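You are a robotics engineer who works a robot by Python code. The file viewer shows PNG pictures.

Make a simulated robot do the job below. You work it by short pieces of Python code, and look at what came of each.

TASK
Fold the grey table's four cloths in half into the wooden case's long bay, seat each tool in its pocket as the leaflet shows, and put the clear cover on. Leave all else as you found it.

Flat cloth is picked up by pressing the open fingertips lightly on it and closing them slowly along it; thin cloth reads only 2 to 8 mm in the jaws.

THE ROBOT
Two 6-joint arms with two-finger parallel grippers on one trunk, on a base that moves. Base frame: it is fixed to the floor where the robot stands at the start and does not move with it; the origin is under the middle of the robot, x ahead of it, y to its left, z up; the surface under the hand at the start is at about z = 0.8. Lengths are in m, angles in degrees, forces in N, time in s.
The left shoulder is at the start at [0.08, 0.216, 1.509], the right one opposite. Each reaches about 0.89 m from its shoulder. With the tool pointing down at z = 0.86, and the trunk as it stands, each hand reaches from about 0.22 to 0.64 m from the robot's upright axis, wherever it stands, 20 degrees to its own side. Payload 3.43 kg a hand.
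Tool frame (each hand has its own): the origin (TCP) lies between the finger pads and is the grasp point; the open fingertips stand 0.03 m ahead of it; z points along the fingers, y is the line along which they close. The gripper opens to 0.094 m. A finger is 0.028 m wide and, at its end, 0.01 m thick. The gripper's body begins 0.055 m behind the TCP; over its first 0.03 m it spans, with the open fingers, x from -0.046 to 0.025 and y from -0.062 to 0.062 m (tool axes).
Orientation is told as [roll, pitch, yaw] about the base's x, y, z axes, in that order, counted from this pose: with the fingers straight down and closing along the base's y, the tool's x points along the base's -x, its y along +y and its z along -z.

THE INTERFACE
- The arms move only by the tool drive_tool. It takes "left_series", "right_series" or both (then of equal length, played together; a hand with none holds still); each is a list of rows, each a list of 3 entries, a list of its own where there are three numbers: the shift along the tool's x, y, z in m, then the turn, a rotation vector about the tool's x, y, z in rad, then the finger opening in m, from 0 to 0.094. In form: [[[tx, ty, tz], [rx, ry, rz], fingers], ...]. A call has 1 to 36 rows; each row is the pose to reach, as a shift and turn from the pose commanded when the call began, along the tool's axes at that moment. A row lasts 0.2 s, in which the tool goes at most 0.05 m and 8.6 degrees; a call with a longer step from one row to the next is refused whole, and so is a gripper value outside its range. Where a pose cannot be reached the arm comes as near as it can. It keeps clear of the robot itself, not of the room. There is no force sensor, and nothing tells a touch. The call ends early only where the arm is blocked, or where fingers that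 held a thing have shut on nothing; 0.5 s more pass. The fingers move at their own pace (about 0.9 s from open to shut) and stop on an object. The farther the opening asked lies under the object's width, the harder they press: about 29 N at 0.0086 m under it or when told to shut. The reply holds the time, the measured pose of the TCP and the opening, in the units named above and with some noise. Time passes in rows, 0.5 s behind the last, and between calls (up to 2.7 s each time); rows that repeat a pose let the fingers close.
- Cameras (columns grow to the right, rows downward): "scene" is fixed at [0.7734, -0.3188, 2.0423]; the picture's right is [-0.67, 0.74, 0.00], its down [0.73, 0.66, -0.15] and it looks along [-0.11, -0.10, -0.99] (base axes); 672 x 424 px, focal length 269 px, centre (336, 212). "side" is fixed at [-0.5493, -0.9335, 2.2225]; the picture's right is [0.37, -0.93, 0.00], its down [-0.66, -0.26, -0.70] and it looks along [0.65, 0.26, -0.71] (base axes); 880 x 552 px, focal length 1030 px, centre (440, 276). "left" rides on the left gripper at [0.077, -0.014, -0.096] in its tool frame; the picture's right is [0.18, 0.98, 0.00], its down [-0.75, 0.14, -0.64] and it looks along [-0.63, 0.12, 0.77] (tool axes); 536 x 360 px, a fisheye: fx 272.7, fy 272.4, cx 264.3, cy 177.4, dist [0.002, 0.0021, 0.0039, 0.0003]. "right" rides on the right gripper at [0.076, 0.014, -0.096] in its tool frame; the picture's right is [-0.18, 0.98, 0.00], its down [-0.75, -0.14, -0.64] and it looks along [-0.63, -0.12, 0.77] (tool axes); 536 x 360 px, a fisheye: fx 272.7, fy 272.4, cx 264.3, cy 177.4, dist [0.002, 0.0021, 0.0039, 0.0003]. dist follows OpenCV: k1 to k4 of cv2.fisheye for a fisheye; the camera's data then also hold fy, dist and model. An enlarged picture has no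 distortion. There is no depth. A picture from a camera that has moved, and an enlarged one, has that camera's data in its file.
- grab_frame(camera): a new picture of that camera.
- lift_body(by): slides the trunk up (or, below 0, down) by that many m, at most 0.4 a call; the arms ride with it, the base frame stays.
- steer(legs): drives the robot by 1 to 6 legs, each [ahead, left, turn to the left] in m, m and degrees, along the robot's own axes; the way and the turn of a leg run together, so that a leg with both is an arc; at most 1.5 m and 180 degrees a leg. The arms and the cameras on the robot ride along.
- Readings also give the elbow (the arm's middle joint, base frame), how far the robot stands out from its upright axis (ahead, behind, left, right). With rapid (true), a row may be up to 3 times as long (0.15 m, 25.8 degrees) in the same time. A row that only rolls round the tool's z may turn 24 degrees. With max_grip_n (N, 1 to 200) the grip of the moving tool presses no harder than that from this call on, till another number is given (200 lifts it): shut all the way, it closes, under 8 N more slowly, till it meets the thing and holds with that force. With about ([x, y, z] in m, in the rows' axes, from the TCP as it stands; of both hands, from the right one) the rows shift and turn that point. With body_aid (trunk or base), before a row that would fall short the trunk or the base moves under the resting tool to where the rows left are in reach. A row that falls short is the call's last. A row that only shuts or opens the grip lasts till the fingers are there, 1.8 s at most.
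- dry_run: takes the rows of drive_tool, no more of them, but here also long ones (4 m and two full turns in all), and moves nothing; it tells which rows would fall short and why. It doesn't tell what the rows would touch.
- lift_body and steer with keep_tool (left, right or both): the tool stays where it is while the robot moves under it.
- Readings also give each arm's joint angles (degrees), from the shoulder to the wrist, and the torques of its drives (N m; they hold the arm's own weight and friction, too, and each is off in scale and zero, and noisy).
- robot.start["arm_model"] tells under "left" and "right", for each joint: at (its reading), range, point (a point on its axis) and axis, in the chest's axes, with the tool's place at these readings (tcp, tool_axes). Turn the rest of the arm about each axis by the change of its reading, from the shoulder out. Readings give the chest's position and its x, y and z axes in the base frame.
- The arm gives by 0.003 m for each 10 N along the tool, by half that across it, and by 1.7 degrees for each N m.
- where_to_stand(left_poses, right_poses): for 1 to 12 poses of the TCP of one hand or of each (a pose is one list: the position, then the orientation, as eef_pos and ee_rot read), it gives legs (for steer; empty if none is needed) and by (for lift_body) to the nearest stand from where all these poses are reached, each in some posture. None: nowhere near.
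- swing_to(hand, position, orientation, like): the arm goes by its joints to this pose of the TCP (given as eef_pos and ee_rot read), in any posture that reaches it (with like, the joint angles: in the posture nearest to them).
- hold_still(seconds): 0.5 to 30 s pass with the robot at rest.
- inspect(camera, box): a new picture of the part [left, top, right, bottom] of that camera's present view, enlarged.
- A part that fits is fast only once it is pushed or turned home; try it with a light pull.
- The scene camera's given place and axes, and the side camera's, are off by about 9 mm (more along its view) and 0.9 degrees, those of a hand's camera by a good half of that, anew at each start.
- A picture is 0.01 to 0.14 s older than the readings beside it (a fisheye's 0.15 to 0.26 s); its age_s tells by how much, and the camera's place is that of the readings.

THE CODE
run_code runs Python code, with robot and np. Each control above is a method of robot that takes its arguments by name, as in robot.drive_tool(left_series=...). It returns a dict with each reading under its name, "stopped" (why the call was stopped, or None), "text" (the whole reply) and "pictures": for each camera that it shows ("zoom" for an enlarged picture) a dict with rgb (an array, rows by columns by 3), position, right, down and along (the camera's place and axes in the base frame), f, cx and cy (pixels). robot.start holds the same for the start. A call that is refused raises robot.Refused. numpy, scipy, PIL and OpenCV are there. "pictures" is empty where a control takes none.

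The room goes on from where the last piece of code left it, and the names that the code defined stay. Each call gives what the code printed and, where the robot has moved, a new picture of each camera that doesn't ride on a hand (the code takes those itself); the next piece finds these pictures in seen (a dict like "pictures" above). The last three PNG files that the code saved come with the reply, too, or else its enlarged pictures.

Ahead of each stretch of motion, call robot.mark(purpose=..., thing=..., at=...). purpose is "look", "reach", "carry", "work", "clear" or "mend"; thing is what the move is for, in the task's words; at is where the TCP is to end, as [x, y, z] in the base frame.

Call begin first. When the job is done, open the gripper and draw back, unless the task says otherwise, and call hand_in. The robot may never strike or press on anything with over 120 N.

Request:
begin()

```text
The code runs in /workdir/runs/start0.
clock: 0.0
left_eef_pos: [0.5302, 0.0378, 1.0785]
left_ee_rot: [0.0, 0.0, -0.1]
left_grip_width: 0.094
left_joint angles: [-21.6, 23.4, 0.0, 90.2, 0.0, -113.6, 21.5]
left_joint torques: [-0.56, 14.89, -1.32, 6.04, -0.01, -0.04, 0.12]
left_elbow: [0.246, 0.15, 1.191]
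right_eef_pos: [0.354, -0.4198, 0.9793]
right_ee_rot: [0.0, 0.0, 0.0]
right_grip_width: 0.094
right_joint angles: [36.7, -2.0, 0.0, 105.7, 0.0, -103.8, -36.7]
right_joint torques: [0.18, 8.67, 0.19, 7.19, 0.02, -0.03, 0.05]
right_elbow: [0.1, -0.23, 1.145]
trunk travel left (down, up): [-0.84, 0.0]
robot x, y, heading: [0.0022, 0.0015, 0.1]
stands out: [0.58, 0.33, 0.31, 0.48]
chest position: [0.0003, -0.0001, 1.5084]
chest axes: [[1.0, 0.0, -0.0002], [0.0, 1.0, 0.0001], [0.0002, -0.0001, 1.0]]
at 0 s; pictures: scene, side
```

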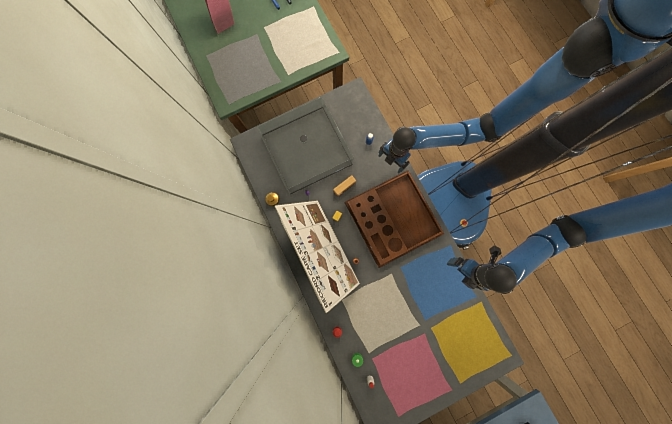

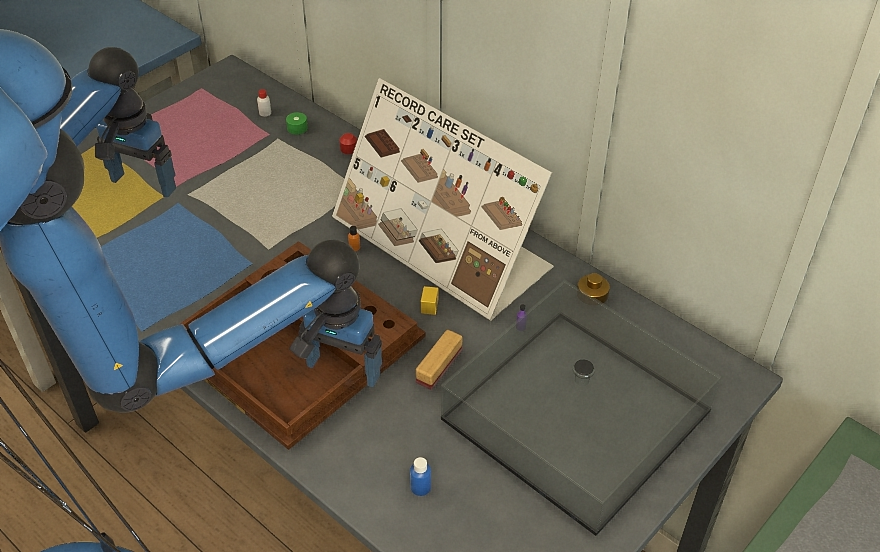

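```python
import numpy as np, cv2
from PIL import Image
print(robot.start.keys())
print(robot.start['text'])
print(robot.start['arm_model'])
def save(p,name):
    Image.fromarray(np.asarray(p['rgb']).astype(np.uint8)).save(name)
r=robot.inspect(camera='side',box=[325,70,565,325]); z1=r['pictures']['zoom']; save(z1,'z1.png'); print({k:v for k,v in z1.items() if k!='rgb'}, z1['rgb'].shape)
r=robot.inspect(camera='scene',box=[330,150,460,280]); z2=r['pictures']['zoom']; save(z2,'z2.png'); print(z2['rgb'].shape)
r=robot.inspect(camera='scene',box=[250,180,380,320]); z3=r['pictures']['zoom']; save(z3,'z3.png')
```

```text
dict_keys(['stopped', 'text', 'clock', 'left_eef_pos', 'left_ee_rot', 'left_grip_width', 'left_joint angles', 'left_joint torques', 'left_elbow', 'right_eef_pos', 'right_ee_rot', 'right_grip_width', 'right_joint angles', 'right_joint torques', 'right_elbow', 'trunk travel left (down, up)', 'robot x, y, heading', 'stands out', 'chest position', 'chest axes', 'pictures', 'arm_model'])
clock: 0.0
left_eef_pos: [0.5302, 0.0378, 1.0785]
left_ee_rot: [0.0, 0.0, -0.1]
left_grip_width: 0.094
left_joint angles: [-21.6, 23.4, 0.0, 90.2, 0.0, -113.6, 21.5]
left_joint torques: [-0.56, 14.89, -1.32, 6.04, -0.01, -0.04, 0.12]
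left_elbow: [0.246, 0.15, 1.191]
right_eef_pos: [0.354, -0.4198, 0.9793]
right_ee_rot: [0.0, 0.0, 0.0]
right_grip_width: 0.094
right_joint angles: [36.7, -2.0, 0.0, 105.7, 0.0, -103.8, -36.7]
right_joint torques: [0.18, 8.67, 0.19, 7.19, 0.02, -0.03, 0.05]
right_elbow: [0.1, -0.23, 1.145]
trunk travel left (down, up): [-0.84, 0.0]
robot x, y, heading: [0.0022, 0.0015, 0.1]
stands out: [0.58, 0.33, 0.31, 0.48]
chest position: [0.0003, -0.0001, 1.5084]
chest axes: [[1.0, 0.0, -0.0002], [0.0, 1.0, 0.0001], [0.0002, -0.0001, 1.0]]
{'left': {'at': [-21.57, 23.42, 0.0, 90.16, -0.03, -113.59, 21.47], 'range': [[-107.0, 107.0], [-66.0, 124.0], [0.0, 0.0], [2.0, 147.0], [-164.0, 164.0], [-115.0, 115.0], [-172.0, 172.0]], 'point': [[0.0797, 0.2157, 0.1021], [0.0797, 0.2157, 0.0002], [0.1199, 0.1998, -0.0996], [0.2453, 0.1503, -0.3176], [0.3457, 0.1106, -0.3109], [0.5297, 0.0378, -0.2245], [0.5297, 0.0379, -0.2945]], 'axis': [[-0.0002, 0.0001, 1.0], [-0.3676, -0.93, 0.0], [0.0, 0.0, 0.0], [-0.3676, -0.93, 0.0], [-0.8523, 0.3369, -0.4002], [-0.3674, -0.9301, -0.0006], [-0.0002, -0.0005, 1.0]], 'slides': [False, False, False, False, False, False, False], 'tcp': [0.5298, 0.0379, -0.4295], 'tool_axes': [[-1.0, 0.0015, -0.0002], [0.0015, 1.0, 0.0005], [0.0002, 0.0005, -1.0]]}, 'right': {'at': [36.69, -1.99, 0.0, 105.74, -0.01, -103.78, -36.74], 'range': [[-107.0, 107.0], [-66.0, 124.0], [0.0, 0.0], [2.0, 147.0], [-164.0, 164.0], [-115.0, 115.0], [-172.0, 172.0]], 'point': [[0.0797, -0.2155, 0.1021], [0.0797, -0.2155, 0.0002], [0.0767, -0.2133, -0.1084], [0.0993, -0.2301, -0.3633], [0.1855, -0.2944, -0.375], [0.3537, -0.4197, -0.3237], [0.3537, -0.4197, -0.3937]], 'axis': [[0.0002, -0.0001, -1.0], [-0.5975, -0.8019, -0.0001], [0.0, 0.0, 0.0], [-0.5975, -0.8019, -0.0001], [0.7788, -0.5804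, 0.2378], [-0.5975, -0.8018, 0.0001], [-0.0003, 0.0002, -1.0]], 'slides': [False, False, False, False, False, False, False], 'tcp': [0.3537, -0.4197, -0.5287], 'tool_axes': [[-1.0, -0.0008, 0.0003], [-0.0008, 1.0, 0.0002], [-0.0003, 0.0002, -1.0]]}}
{'position': array([-0.5493, -0.9335,  2.2225]), 'right': array([ 0.3689, -0.9295,  0.    ]), 'down': array([-0.6597, -0.2618, -0.7045]), 'along': array([ 0.6548,  0.2599, -0.7097]), 'f': 2229.7, 'cx': 429.2, 'cy': 445.9, 'age_s': 0.036} (552, 880, 3)
(424, 672, 3)
at 0 s; pictures: z1.png, z2.png, z3.png
```

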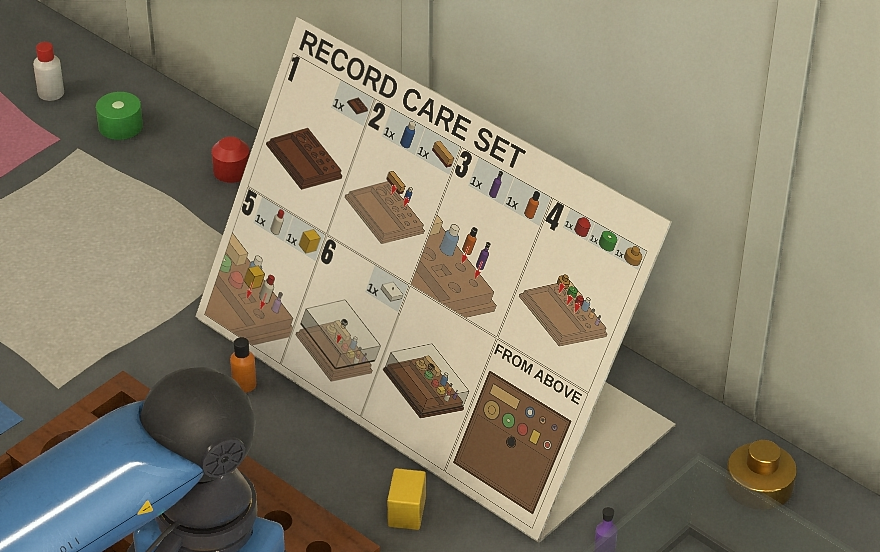

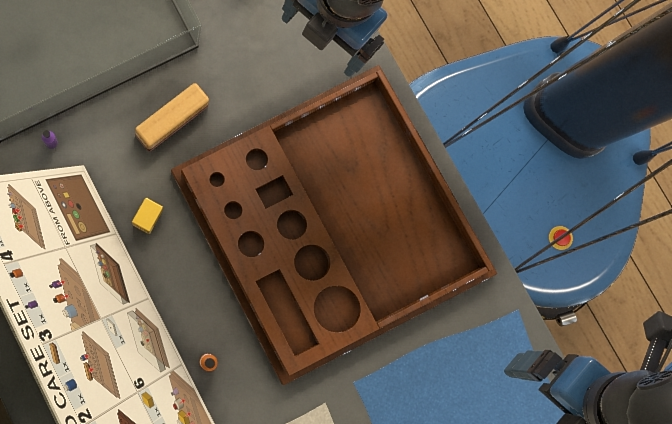

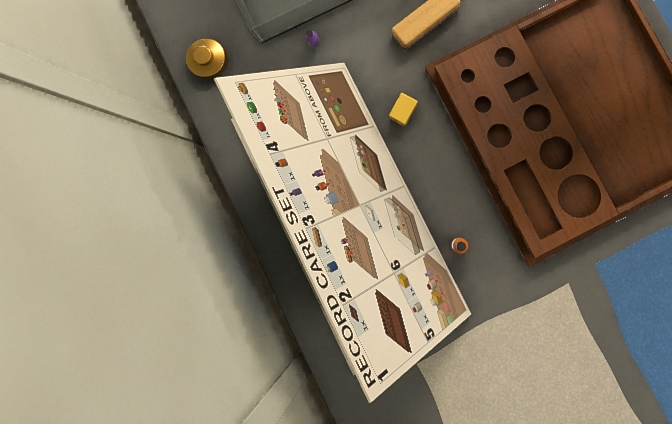

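```python
def zoom(cam,box,name):
    r=robot.inspect(camera=cam,box=list(box)); z=r['pictures']['zoom']; save(z,name); return z
z=zoom('side',[440,220,530,315],'z1.png')
z=zoom('side',[385,100,520,230],'z2.png')
z=zoom('side',[330,150,470,275],'z3.png')
```

```text
at 0 s; pictures: z1.png, z2.png, z3.png
```

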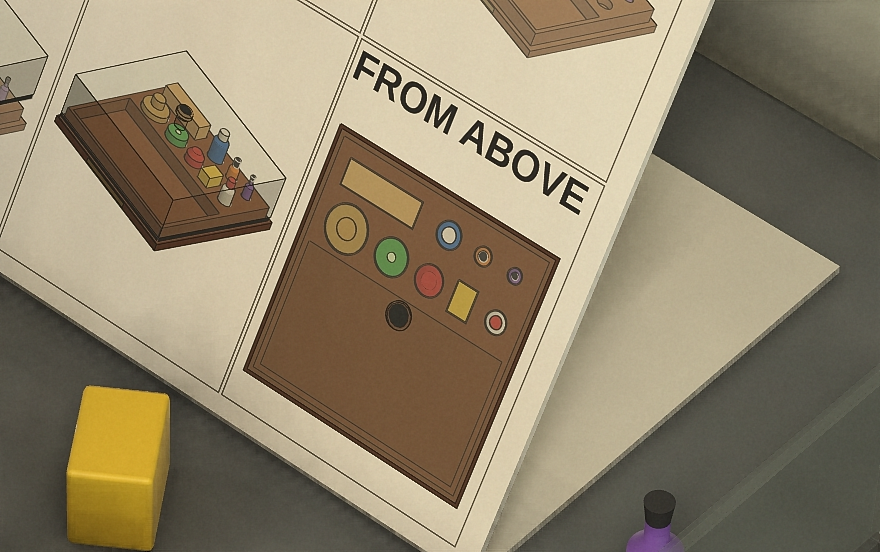

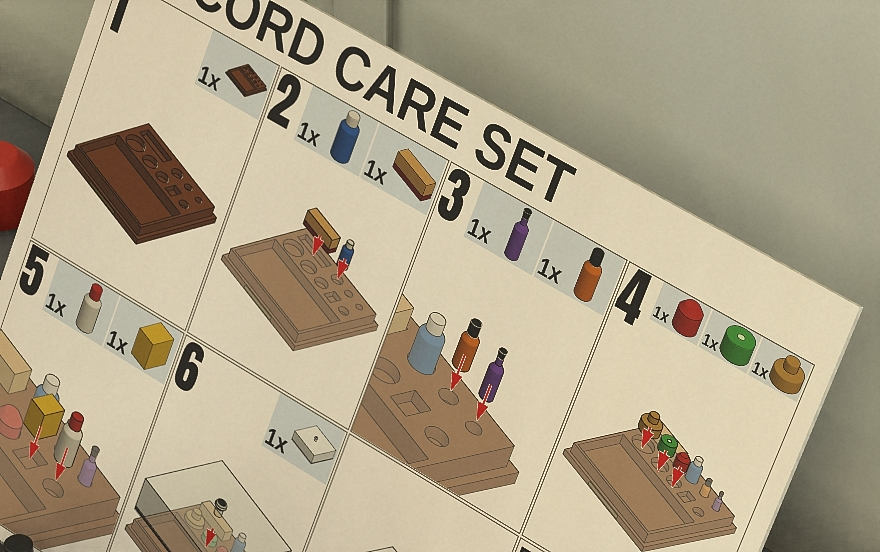

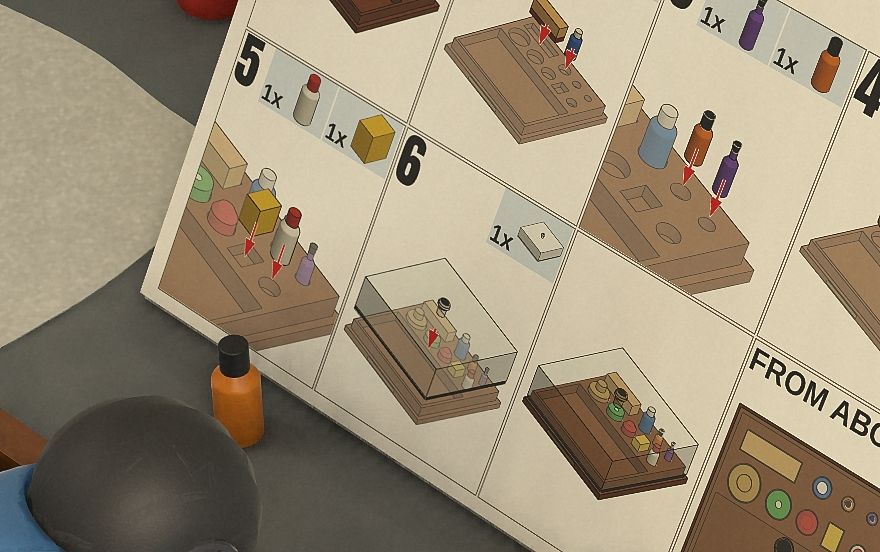

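```python
def grab(cam,name=None):
    r=robot.grab_frame(camera=cam); p=r['pictures'][cam]
    if name: save(p,name)
    return p
L0=grab('left','l0.png'); R0=grab('right','r0.png')
print({k:v for k,v in L0.items() if k!='rgb'})
print({k:v for k,v in R0.items() if k!='rgb'})
S0=robot.start['pictures']['scene']; D0=robot.start['pictures']['side']
print({k:v for k,v in S0.items() if k!='rgb'})
print({k:v for k,v in D0.items() if k!='rgb'})
def proj(p,X):
    X=np.asarray(X,float); d=X-np.asarray(p['position'])
    x=d@np.asarray(p['right']); y=d@np.asarray(p['down']); z=d@np.asarray(p['along'])
    fy=p.get('fy',p['f'])
    if 'dist' in p and p.get('model','')!='pinhole':
        r=np.hypot(x,y); th=np.arctan2(r,z); k=p['dist']
        thd=th*(1+k[0]*th**2+k[1]*th**4+k[2]*th**6+k[3]*th**8)
        s=thd/np.maximum(r,1e-12)
        return np.stack([p['cx']+p['f']*x*s,p['cy']+fy*y*s],-1)
    return np.stack([p['cx']+p['f']*x/z,p['cy']+fy*y/z],-1)
def ray(p,uv):
    uv=np.asarray(uv,float); fy=p.get('fy',p['f'])
    x=(uv[...,0]-p['cx'])/p['f']; y=(uv[...,1]-p['cy'])/fy
    if 'dist' in p and p.get('model','')!='pinhole':
        thd=np.hypot(x,y); k=p['dist']; th=thd.copy()
        for _ in range(10): th=thd/(1+k[0]*th**2+k[1]*th**4+k[2]*th**6+k[3]*th**8)
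        s=np.sin(th)/np.maximum(thd,1e-12); x=x*s;y=y*s;z=np.cos(th)
    else: z=np.ones_like(x)
    d=x[...,None]*np.asarray(p['right'])+y[...,None]*np.asarray(p['down'])+z[...,None]*np.asarray(p['along'])
    return d/np.linalg.norm(d,axis=-1,keepdims=True)
def onz(p,uv,z):
    d=ray(p,uv); o=np.asarray(p['position']); t=(z-o[2])/d[...,2]
    return o+d*t[...,None]
def tri(obs):
    A=np.zeros((3,3));b=np.zeros(3)
    for p,uv in obs:
        d=ray(p,np.array(uv,float)); M=np.eye(3)-np.outer(d,d); A+=M; b+=M@np.asarray(p['position'])
    X=np.linalg.solve(A,b)
    return X,[np.round(proj(p,X)-np.array(uv),1) for p,uv in obs]
def ortho(p,z,xr,yr,res=0.001,name=None,grid=0.05):
    # picture up = +x, left = +y
    xs=np.arange(xr[1],xr[0],-res); ys=np.arange(yr[1],yr[0],-res)
    X=np.stack(np.broadcast_arrays(xs[:,None],ys[None,:],z),-1)
    uv=proj(p,X).astype(np.float32)
    im=cv2.remap(np.asarray(p['rgb']).astype(np.uint8),uv[...,0],uv[...,1],cv2.INTER_CUBIC)
    if grid:
        im=im.copy()
        for x in np.arange(np.ceil(xr[0]/grid)*grid,xr[1],grid):
            r=int(round((xr[1]-x)/res)); cv2.line(im,(0,r),(8,r),(255,255,0),1); cv2.putText(im,'%.2f'%x,(10,r+4),0,0.35,(255,255,0),1)
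        for y in np.arange(np.ceil(yr[0]/grid)*grid,yr[1],grid):
            c=int(round((yr[1]-y)/res)); cv2.line(im,(c,0),(c,8),(255,255,0),1); cv2.putText(im,'%.2f'%y,(c-14,20),0,0.35,(255,255,0),1)
    if name: Image.fromarray(im).save(name)
    return im
ortho(S0,0.8,(0.1,1.1),(-1.0,0.75),0.0015,'o.png',0.1);
```

```text
{'position': array([0.4535, 0.0244, 1.1755]), 'right': array([-1.826e-01,  9.832e-01,  2.000e-04]), 'down': array([0.7545, 0.14  , 0.6413]), 'along': array([ 0.6304,  0.1172, -0.7673]), 'f': 272.7, 'cx': 264.3, 'cy': 177.4, 'fy': 272.4, 'dist': array([0.002 , 0.0021, 0.0039, 0.0003]), 'model': 'fisheye', 'age_s': 0.248}
{'position': array([ 0.2776, -0.4055,  1.0757]), 'right': array([ 1.831e-01,  9.830e-01, -5.000e-04]), 'down': array([ 0.7548, -0.1403,  0.6408]), 'along': array([ 0.6299, -0.1178, -0.7677]), 'f': 272.7, 'cx': 264.3, 'cy': 177.4, 'fy': 272.4, 'dist': array([0.002 , 0.0021, 0.0039, 0.0003]), 'model': 'fisheye', 'age_s': 0.178}
{'position': array([ 0.7734, -0.3188,  2.0423]), 'right': array([-0.6719,  0.7406,  0.    ]), 'down': array([ 0.7328,  0.6648, -0.1455]), 'along': array([-0.1077, -0.0977, -0.9894]), 'f': 269.4, 'cx': 336.0, 'cy': 212.0, 'age_s': 0.044}
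{'position': array([-0.5493, -0.9335,  2.2225]), 'right': array([ 0.3689, -0.9295,  0.    ]), 'down': array([-0.6597, -0.2618, -0.7045]), 'along': array([ 0.6548,  0.2599, -0.7097]), 'f': 1030.0, 'cx': 440.0, 'cy': 276.0, 'age_s': 0.036}
at 0 s; pictures: l0.png, r0.png, o.png
```

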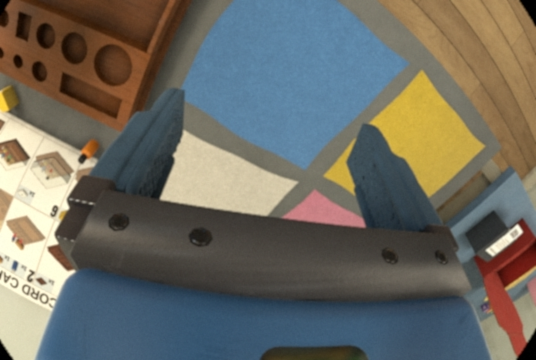

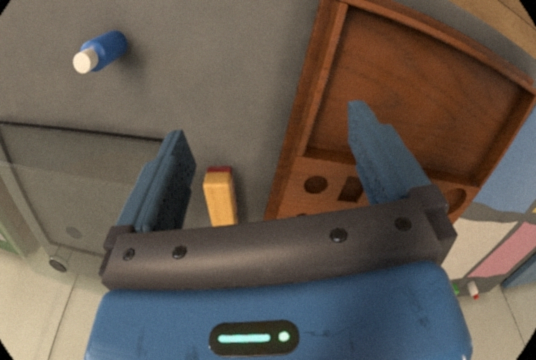

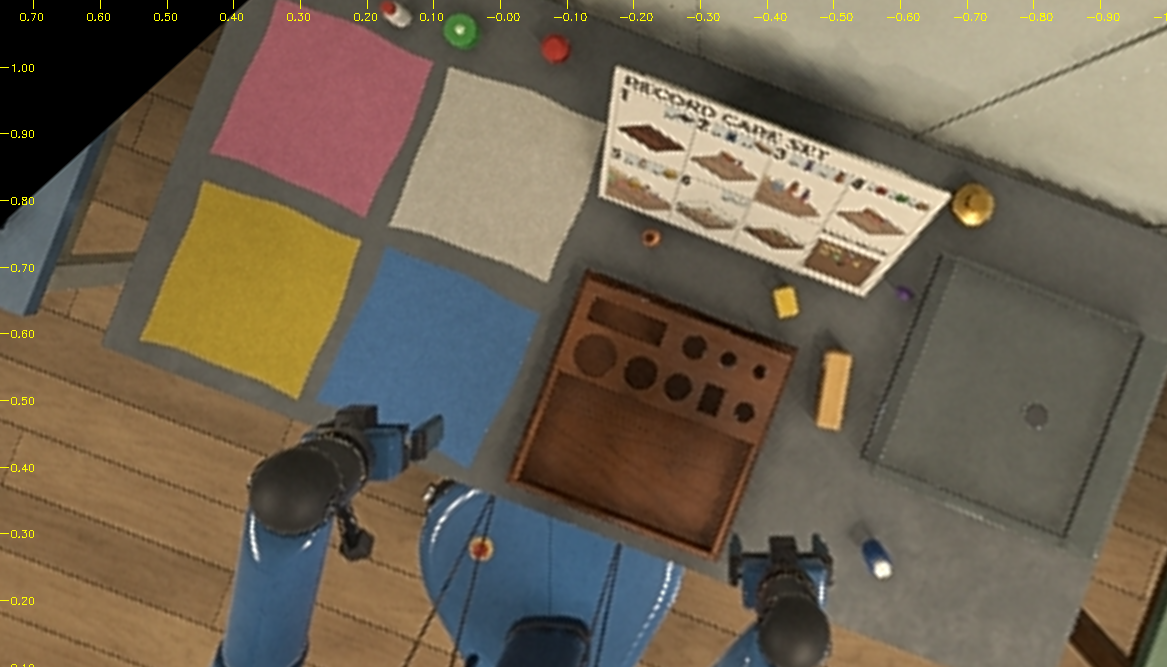

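```python
import time
Z={}
Z['sc_case']=zoom('scene',[340,165,452,272],'z1.png')
Z['sd_case']=zoom('side',[200,235,440,450],'z2.png')
Z['sd_cover']=zoom('side',[430,270,730,540],'z3.png')
for k,v in Z.items(): print(k,v['f'],v['cx'],v['cy'])
```

```text
sc_case 1067.5 98.2 186.2
sd_case 2644.6 748.1 105.3
sd_cover 2105.9 153.8 12.3
at 0 s; pictures: z1.png, z2.png, z3.png
```

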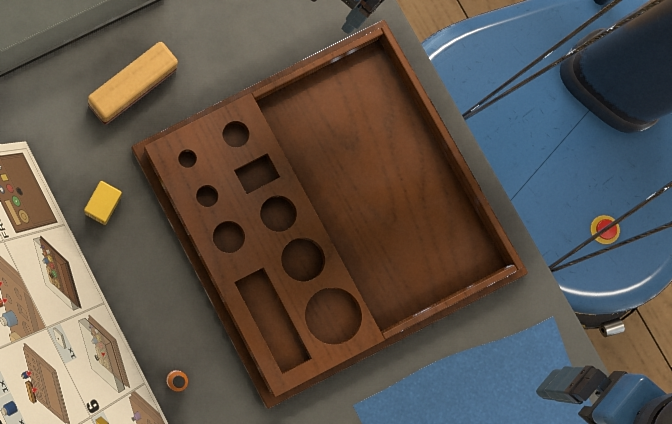

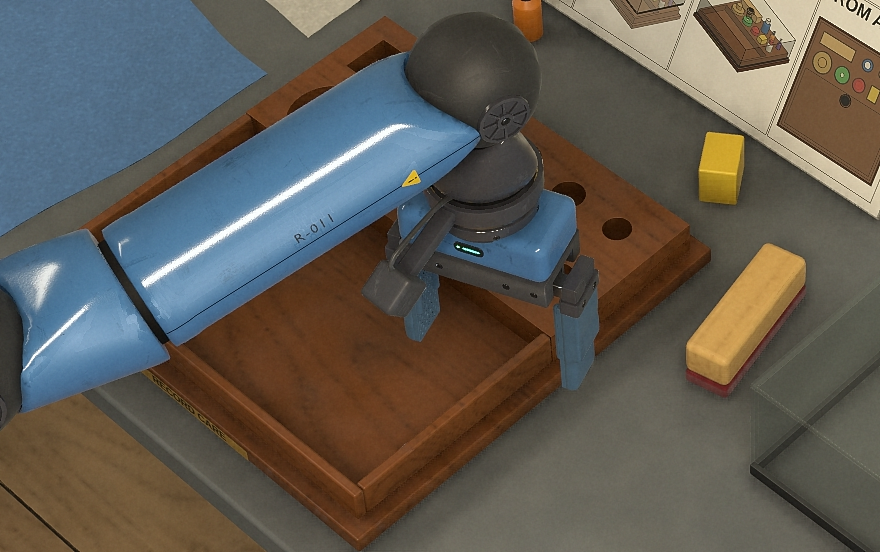

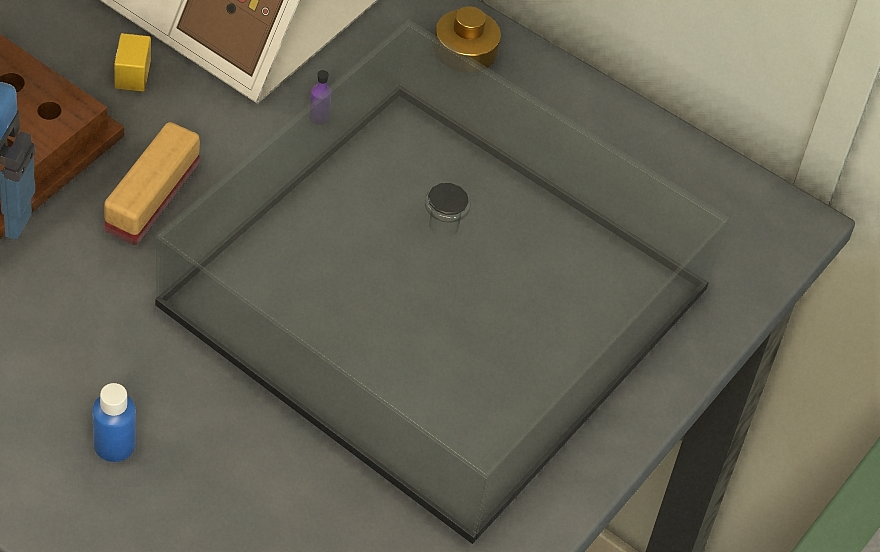

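```python
Z['l_case']=zoom('left',[0,0,200,135],'z1.png')
Z['r_case']=zoom('right',[260,0,536,230],'z2.png')
Z['sd_cloth']=zoom('side',[80,80,360,330],'z3.png')
for k in ['l_case','r_case']: print({a:b for a,b in Z[k].items() if a!='rgb'},Z[k]['rgb'].shape)
```

```text
{'position': array([0.4535, 0.0244, 1.1755]), 'right': array([-1.826e-01,  9.832e-01,  2.000e-04]), 'down': array([0.7545, 0.14  , 0.6413]), 'along': array([ 0.6304,  0.1172, -0.7673]), 'f': 270.1, 'cx': 579.0, 'cy': 579.0, 'age_s': 0.248} (536, 536, 3)
{'position': array([ 0.2776, -0.4055,  1.0757]), 'right': array([ 1.831e-01,  9.830e-01, -5.000e-04]), 'down': array([ 0.7548, -0.1403,  0.6408]), 'along': array([ 0.6299, -0.1178, -0.7677]), 'f': 219.3, 'cx': 65.6, 'cy': 470.0, 'age_s': 0.178} (536, 536, 3)
at 0 s; pictures: z1.png, z2.png, z3.png
```

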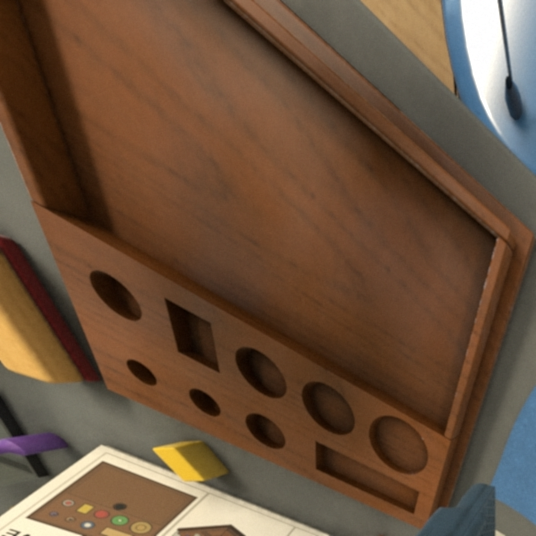

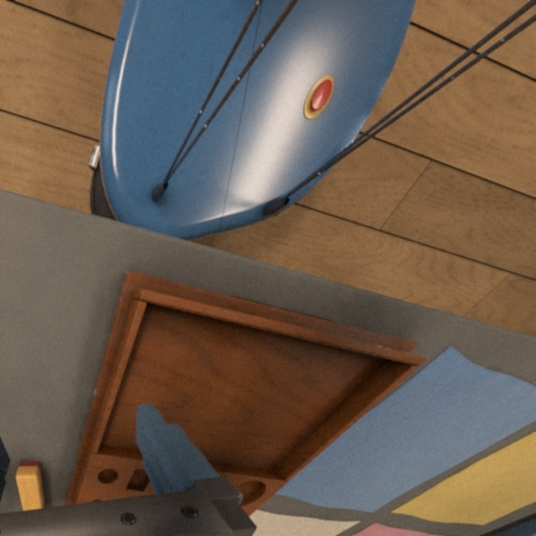

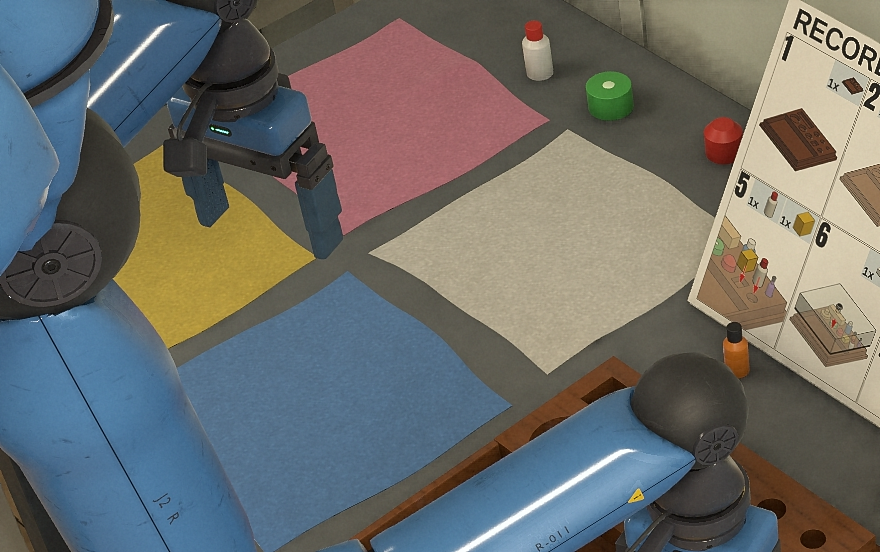

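```python
Z['sc_cloth']=zoom('scene',[340,240,520,420],'z1.png')
def zoomc(cam,uv,half,name=None):
    W,H={'scene':(672,424),'side':(880,552),'left':(536,360),'right':(536,360)}[cam]
    u,v=uv
    box=[int(max(0,u-half)),int(max(0,v-half)),int(min(W,u+half)),int(min(H,v+half))]
    z=robot.inspect(camera=cam,box=box)['pictures']['zoom']
    if name: save(z,name)
    return z
Z['l_cloth']=zoom('left',[170,20,430,220],'z2.png')
Z['l_pock']=zoom('left',[0,10,150,130],'z3.png')
for k in ['sc_cloth','l_cloth','l_pock','sd_cloth']: print({a:b for a,b in Z[k].items() if a in('f','cx','cy')},Z[k]['rgb'].shape)
```

```text
{'f': 634.6, 'cx': 114.6, 'cy': -66.0} (424, 672, 3)
{'f': 443.0, 'cx': 181.0, 'cy': 396.5} (536, 536, 3)
{'f': 273.8, 'cx': 587.0, 'cy': 587.0} (536, 536, 3)
{'f': 2274.3, 'cx': 925.8, 'cy': 432.8} (552, 880, 3)
at 0 s; pictures: z1.png, z2.png, z3.png
```

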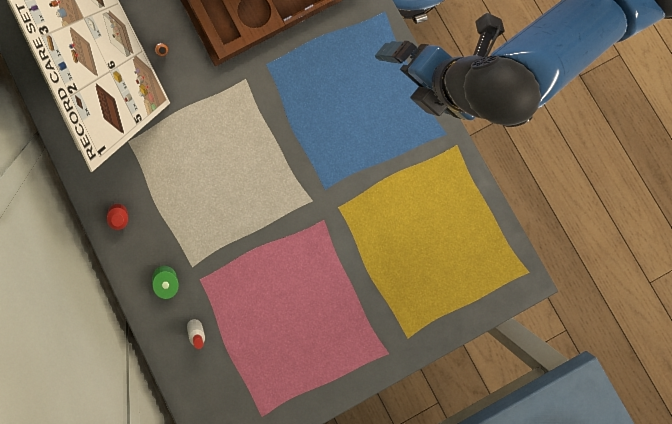

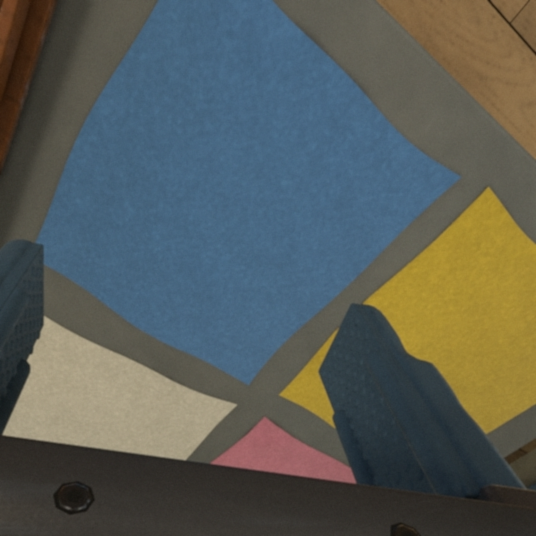

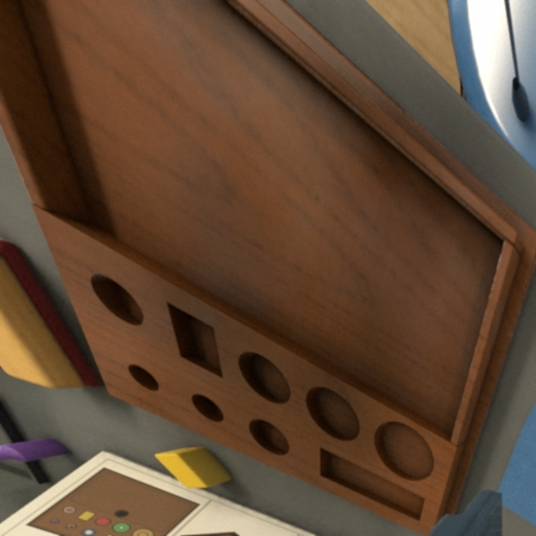

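```python
from scipy.spatial.transform import Rotation as Rot
from scipy.optimize import least_squares
for k in Z: Z[k]['cam']={'sc':'scene','sd':'side','l':'left','r':'right'}[k.split('_')[0]]
L0['cam']='left';R0['cam']='right';S0['cam']='scene';D0['cam']='side'
CAL={c:np.zeros(6) for c in ['scene','side','left','right']}
def cal(p,c=None):
    c=CAL[p['cam']] if c is None else c
    R=np.stack([p['right'],p['down'],p['along']],1).astype(float)
    U,_,Vt=np.linalg.svd(R); R=U@Vt
    q=dict(p); q['position']=np.asarray(p['position'])+R@c[:3]
    R2=R@Rot.from_rotvec(c[3:]).as_matrix()
    q['right'],q['down'],q['along']=R2.T
    return q
_grab=grab
def grab(cam,name=None):
    p=_grab(cam,name); p['cam']=cam; return p
def zoom(cam,box,name=None):
    z=robot.inspect(camera=cam,box=[int(b) for b in box])['pictures']['zoom']; z['cam']=cam
    if name: save(z,name)
    return z
SZ={'scene':(672,424),'side':(880,552),'left':(536,360),'right':(536,360)}
def zoomX(cam,X,half,base=None,name=None):
    base=base or grab(cam)
    u,v=proj(cal(base),np.array(X)); W,H=SZ[cam]
    box=[max(0,u-half),max(0,v-half),min(W,u+half),min(H,v+half)]
    return zoom(cam,box,name)
OBS={
'whNL':[(Z['sd_cloth'],(369,253)),(Z['sc_cloth'],(313,202)),(Z['l_cloth'],(237,405))],
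'whNR':[(Z['sd_cloth'],(548,373)),(Z['sc_cloth'],(247,79))],
'whFL':[(Z['sd_cloth'],(568,129)),(Z['sc_cloth'],(193,266))],
'blFL':[(Z['sd_cloth'],(348,272)),(Z['sc_cloth'],(326,188)),(Z['l_cloth'],(249,384))],
'blFR':[(Z['sd_cloth'],(511,406)),(Z['sc_cloth'],(267,62))],
'blNR':[(Z['sc_case'],(553,316)),(Z['r_case'],(450,347))],
'pkFL':[(Z['sd_cloth'],(400,18)),(Z['sc_cloth'],(262,416))],
'pkFR':[(Z['sd_cloth'],(550,121)),(Z['sc_cloth'],(200,279))],
'pkNR':[(Z['l_cloth'],(265,417)),(Z['sc_cloth'],(324,220))],
'yeFR':[(Z['sd_cloth'],(314,258)),(Z['sc_cloth'],(339,207)),(Z['l_cloth'],(279,395))],
'yeNR':[(Z['l_cloth'],(489,186)),(Z['sc_cloth'],(457,145))],
'pPur':[(Z['sc_case'],(187,158)),(Z['sd_case'],(617,229)),(Z['l_pock'],(143.5,377))],
'pWhi':[(Z['sc_case'],(235.5,134)),(Z['l_pock'],(117.5,300)),(Z['r_case'],(107.5,476))],
'pBra':[(Z['sc_case'],(333,316)),(Z['l_pock'],(404,451))],
'cNR':[(Z['sc_case'],(384,20)),(Z['sd_case'],(358,538)),(Z['r_case'],(128,272))],
'bFL':[(Z['sc_case'],(277,394)),(Z['sd_case'],(386,16)),(Z['l_pock'],(432,533))],
}
for k,o in OBS.items():
    X,res=tri(o); print(k,np.round(X,4),res)
```

```text
whNL [0.7621 0.1523 0.8196] [array([-2.5,  8.4]), array([-4.2, -5. ]), array([ 7.6, 12.2])]
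whNR [ 0.6807 -0.0776  0.8294] [array([-7.7, -1.1]), array([-3.5, -1.2])]
whFL [0.9929 0.0642 0.8359] [array([-4. , -0.7]), array([-2.1, -0.9])]
blFL [0.7274 0.1535 0.8244] [array([-3.4,  7.9]), array([-3.8, -4.5]), array([ 6.4, 12.1])]
blFR [ 0.6314 -0.0692  0.8302] [array([-6.5, -1. ]), array([-2.9, -1. ])]
blNR [0.4054 0.0455 0.784 ] [array([-12.9,   3.2]), array([ 23. , -11.2])]
pkFL [1.0946 0.3137 0.8376] [array([-1.8, -0.6]), array([-1. , -0.5])]
pkFR [1.0013 0.089  0.8328] [array([-3.7, -0.7]), array([-2. , -0.8])]
pkNR [0.7744 0.1925 0.8047] [array([9.3, 3.8]), array([-5.1, -4.6])]
yeFR [0.737  0.193  0.8215] [array([0.2, 7.7]), array([-4. , -4.7]), array([ 9.4, 11.3])]
yeNR [0.5033 0.306  0.7812] [array([15.2, -1.8]), array([-6.1, -1.7])]
pPur [ 0.5529 -0.3879  0.854 ] [array([-3. , -2.4]), array([-13.7,  12. ]), array([-0.8, 11.9])]
pWhi [ 0.4911 -0.3735  0.8406] [array([-7.2, -7.4]), array([3.7, 3.7]), array([ 7.9, -1.8])]
pBra [ 0.571  -0.151   0.8547] [array([ 0.6, -6.7]), array([5.8, 6.6])]
cNR [ 0.2761 -0.3378  0.8336] [array([-12.7,  -5.4]), array([-2. ,  4.6]), array([20. , -7.4])]
bFL [ 0.6805 -0.1443  0.8572] [array([-3.3, -6. ]), array([-11.8,  14.4]), array([ 0.5, 11.9])]
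at 0 s; pictures: none, as the robot has not moved
```

```python
CAMS=['scene','side','left','right']
PRI={'scene':[.004,.004,.008,.009,.009,.009],'side':[.004,.004,.008,.009,.009,.009],'left':[.003,.003,.003,.005,.005,.005],'right':[.003,.003,.003,.005,.005,.005]}
def ba(OBS,groups={},known={},sig=1.0,verbose=True):
    names=list(OBS); X0=[tri([(cal(p),uv) for p,uv in OBS[k]])[0] if len(OBS[k])>1 else np.array(known[k][0]) for k in names]
    gs=list(groups)
    x0=np.concatenate([CAL[c] for c in CAMS]+X0+[[np.mean([X0[names.index(n)][2] for n in groups[g]]) for g in gs]])
    def f(x):
        C={c:x[6*i:6*i+6] for i,c in enumerate(CAMS)}; r=[]
        for c in CAMS: r+=list(C[c]/np.array(PRI[c]))
        P=x[24:24+3*len(names)].reshape(-1,3)
        for i,k in enumerate(names):
            for p,uv in OBS[k]: r+=list((proj(cal(p,C[p['cam']]),P[i])-np.array(uv))/sig)
            if k in known: r+=list((P[i]-np.array(known[k][0]))/known[k][1])
        for j,g in enumerate(gs):
            for n in groups[g]: r.append((P[names.index(n)][2]-x[24+3*len(names)+j])/0.0005)
        return np.array(r)
    s=least_squares(f,x0,loss='soft_l1',f_scale=2,x_scale=0.01)
    cov=np.linalg.inv(s.jac.T@s.jac); sd=np.sqrt(np.diag(cov))
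    C={c:s.x[6*i:6*i+6] for i,c in enumerate(CAMS)}; P=dict(zip(names,s.x[24:24+3*len(names)].reshape(-1,3)))
    if verbose:
        for i,c in enumerate(CAMS): print(c,np.round(C[c][:3]*1000,1),np.round(np.degrees(C[c][3:]),2),'sd',np.round(sd[6*i:6*i+3]*1000,1),np.round(np.degrees(sd[6*i+3:6*i+6]),2))
        for i,k in enumerate(names): print(k,np.round(P[k],4),np.round(sd[24+3*i:27+3*i]*1000,1),[np.round(proj(cal(p,C[p['cam']]),P[k])-np.array(uv),1).tolist() for p,uv in OBS[k]])
        print(dict(zip(gs,s.x[24+3*len(names):])),s.cost)
    return C,P
G={'table':['whNL','whNR','whFL','blFL','blFR','blNR','pkFL','pkFR','pkNR','yeFR','yeNR'],'top':['pPur','pWhi','pBra','bFL']}
C,P=ba(OBS,G)
```

```text
scene [-1.7 -1.4  7.4] [ 0.29 -0.8  -0.1 ] sd [3.8 3.7 5.4] [0.21 0.22 0.2 ]
side [ 0.9  3.5 -1.2] [-0.61  0.18  0.28] sd [3.7 4.  6.9] [0.13 0.13 0.24]
left [-0.3  2.1  5.3] [-0.04  0.05 -0.59] sd [2.5 2.5 3.6] [0.23 0.22 0.21]
right [ 1.3 -0.1 -8.6] [0.09 0.18 0.11] sd [2.4 2.4 4. ] [0.28 0.23 0.23]
whNL [0.7667 0.1466 0.7976] [4.4 3.4 4.3] [[-0.2, -0.9], [-0.0, -0.8], [-0.1, -0.2]]
whNR [ 0.6823 -0.0883  0.7977] [4.  2.9 4.3] [[-0.4, 0.0], [-1.0, -0.2]]
whFL [1.0012 0.0578 0.7977] [5.3 3.7 4.3] [[-0.1, 0.1], [-0.2, 0.0]]
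blFL [0.7347 0.1503 0.7978] [4.3 3.4 4.3] [[-0.5, 0.1], [-0.3, 1.3], [-0.7, -0.6]]
blFR [ 0.6329 -0.0784  0.7978] [3.9 2.8 4.3] [[0.1, 0.6], [-0.0, 0.9]]
blNR [0.4056 0.0252 0.7977] [3.5 3.2 4.3] [[-0.3, 0.0], [0.2, -0.1]]
pkFL [1.1047 0.3115 0.7977] [6.1 4.6 4.4] [[0.1, 0.2], [0.1, 0.2]]
pkFR [1.0076 0.0814 0.7976] [5.4 3.8 4.3] [[-0.0, -0.8], [0.2, -0.8]]
pkNR [0.7783 0.1829 0.7977] [4.6 3.7 4.3] [[-0.2, -0.0], [0.2, 0.1]]
yeFR [0.7419 0.189  0.7978] [4.4 3.6 4.3] [[2.0, -0.5], [0.5, 0.2], [1.5, -1.2]]
yeNR [0.5077 0.2794 0.7977] [3.6 4.  4.3] [[0.0, 0.2], [0.3, -0.6]]
pPur [ 0.5563 -0.4032  0.8353] [3.4 2.6 3.8] [[0.7, 0.2], [0.5, -0.2], [0.1, -0.2]]
pWhi [ 0.4984 -0.3812  0.8354] [3.3 2.6 3.8] [[0.3, 0.1], [0.2, -0.2], [-0.6, 0.5]]
pBra [ 0.5795 -0.1657  0.8353] [3.4 2.5 3.8] [[0.2, -1.4], [0.4, 0.9]]
cNR [ 0.2721 -0.3437  0.8115] [3.1 2.5 4.4] [[-0.2, 0.1], [0.3, -0.0], [0.3, -0.2]]
bFL [ 0.6882 -0.1551  0.8354] [3.7 2.7 3.8] [[-0.8, 0.5], [-1.3, 1.5], [-1.6, 3.3]]
{'table': np.float64(0.7977215073704188), 'top': np.float64(0.8353534190952104)} 26.943541150169697
at 0 s; pictures: none, as the robot has not moved
```

```python
CAL.update(C)
R_DOWN=np.diag([-1.,1,-1])
def rotm(rpy): return Rot.from_euler('xyz',rpy,degrees=True).as_matrix()@R_DOWN
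def rpy(R): return Rot.from_matrix(R@R_DOWN.T).as_euler('xyz',degrees=True)
st=robot.start
def pose(r,h): return np.array(r[h+'_eef_pos']),rotm(r[h+'_ee_rot'])
def draw(p,segs,name=None,col=(0,255,0),im=None,n=2,scale=1):
    if im is None:
        im=np.asarray(p['rgb']).astype(np.uint8).copy()
        if scale!=1: im=cv2.resize(im,None,fx=scale,fy=scale,interpolation=cv2.INTER_CUBIC)
    q=cal(p)
    for s in segs:
        s=np.asarray(s,float)
        if s.ndim==1:
            u=(proj(q,s)+.5)*scale-.5; cv2.drawMarker(im,(int(round(u[0])),int(round(u[1]))),col,0,9,1); continue
        if 'dist' in p: s=np.concatenate([np.linspace(a,b,8) for a,b in zip(s[:-1],s[1:])])
        uv=(proj(q,s)+.5)*scale-.5
        cv2.polylines(im,[np.round(uv*16).astype(np.int32)],False,col,1,cv2.LINE_AA,4)
    if name: Image.fromarray(im).save(name)
    return im
def fingers(p,R,w):
    segs=[]
    for s in(1,-1):
        q=np.array([[-.014,s*w/2,.03],[.014,s*w/2,.03],[.014,s*(w/2+.01),.03],[-.014,s*(w/2+.01),.03],[-.014,s*w/2,.03]])
        segs.append(p+q@R.T)
    return segs
pR,RR=pose(st,'right'); pL,RL=pose(st,'left')
Z['sd_fr']=zoomX('side',pR,45); draw(Z['sd_fr'],fingers(pR,RR,.094),'z1.png')
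Z['sd_fl']=zoomX('side',pL,45); draw(Z['sd_fl'],fingers(pL,RL,.094),'z2.png')
Z['r_f']=zoom('right',[150,80,400,240]); draw(Z['r_f'],fingers(pR,RR,.094),'z3.png');
```

```text
at 0 s; pictures: z1.png, z2.png, z3.png
```

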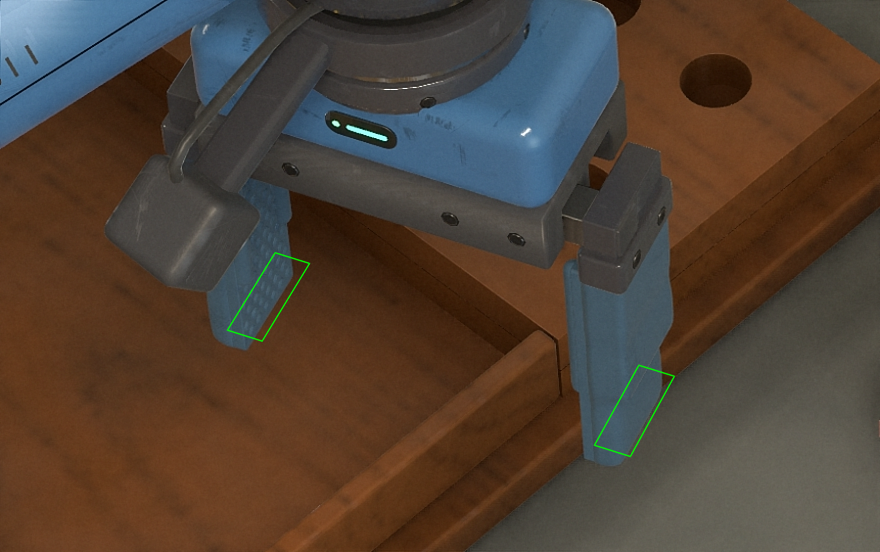

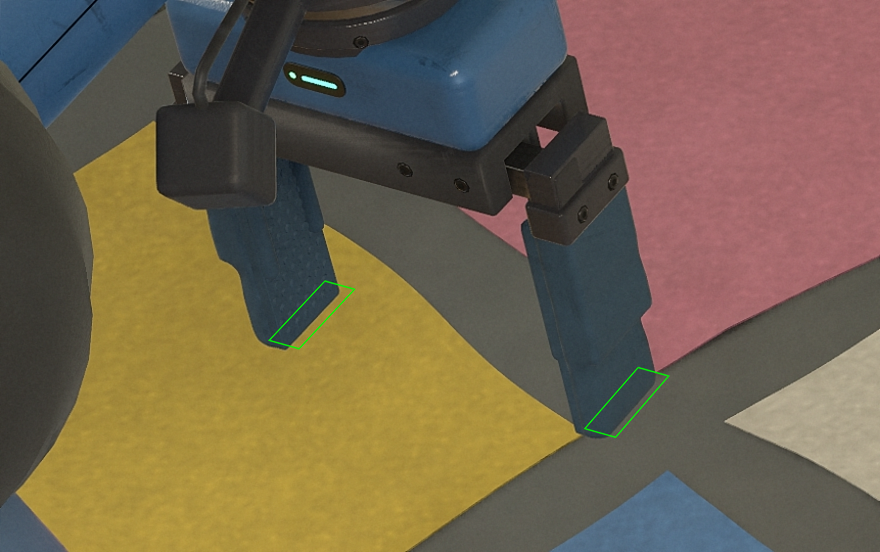

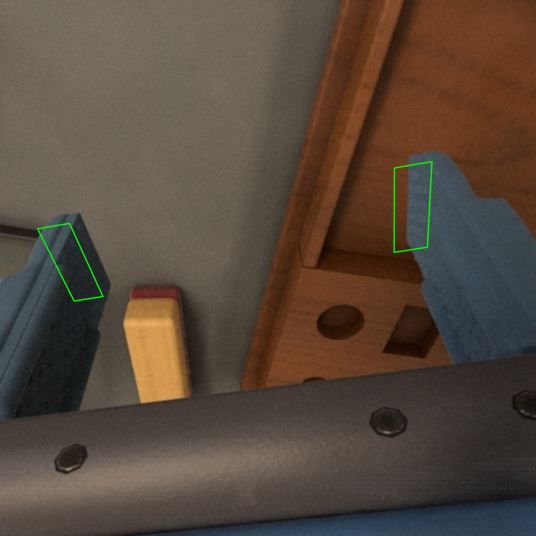

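```python
for i in range(4):
    r=robot.grab_frame(camera='right'); p=r['pictures']['right']
    print(list(r.keys()),p['position'],p['right'],p['along'])
print(r['text'])
try:
    r=robot.dry_run(right_series=[[[0,0,0.01],[0,0,0],0.094]]); print(r)
except Exception as e: print(e)
Z['l_f']=zoom('left',[90,80,420,280]); draw(Z['l_f'],fingers(pL,RL,.094),'z1.png')
Z['sc_fr']=zoomX('scene',pR+[0,0,.03],32); draw(Z['sc_fr'],fingers(pR,RR,.094),'z2.png')
Z['sc_fl']=zoomX('scene',pL+[0,0,.03],32); draw(Z['sc_fl'],fingers(pL,RL,.094),'z3.png');
```

```text
['stopped', 'text', 'taken', 'pictures'] [ 0.2776 -0.4055  1.0757] [ 1.831e-01  9.830e-01 -5.000e-04] [ 0.6299 -0.1178 -0.7677]
['stopped', 'text', 'taken', 'pictures'] [ 0.2776 -0.4055  1.0757] [ 1.831e-01  9.830e-01 -5.000e-04] [ 0.6299 -0.1178 -0.7677]
['stopped', 'text', 'taken', 'pictures'] [ 0.2776 -0.4055  1.0757] [ 1.831e-01  9.830e-01 -5.000e-04] [ 0.6299 -0.1178 -0.7677]
['stopped', 'text', 'taken', 'pictures'] [ 0.2776 -0.4055  1.0757] [ 1.831e-01  9.830e-01 -5.000e-04] [ 0.6299 -0.1178 -0.7677]
taken
{'stopped': None, 'text': 'every row is in reach', 'every row is in reach': '', 'pictures': {}}
at 0 s; pictures: scene, side, z1.png, z2.png, z3.png
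```

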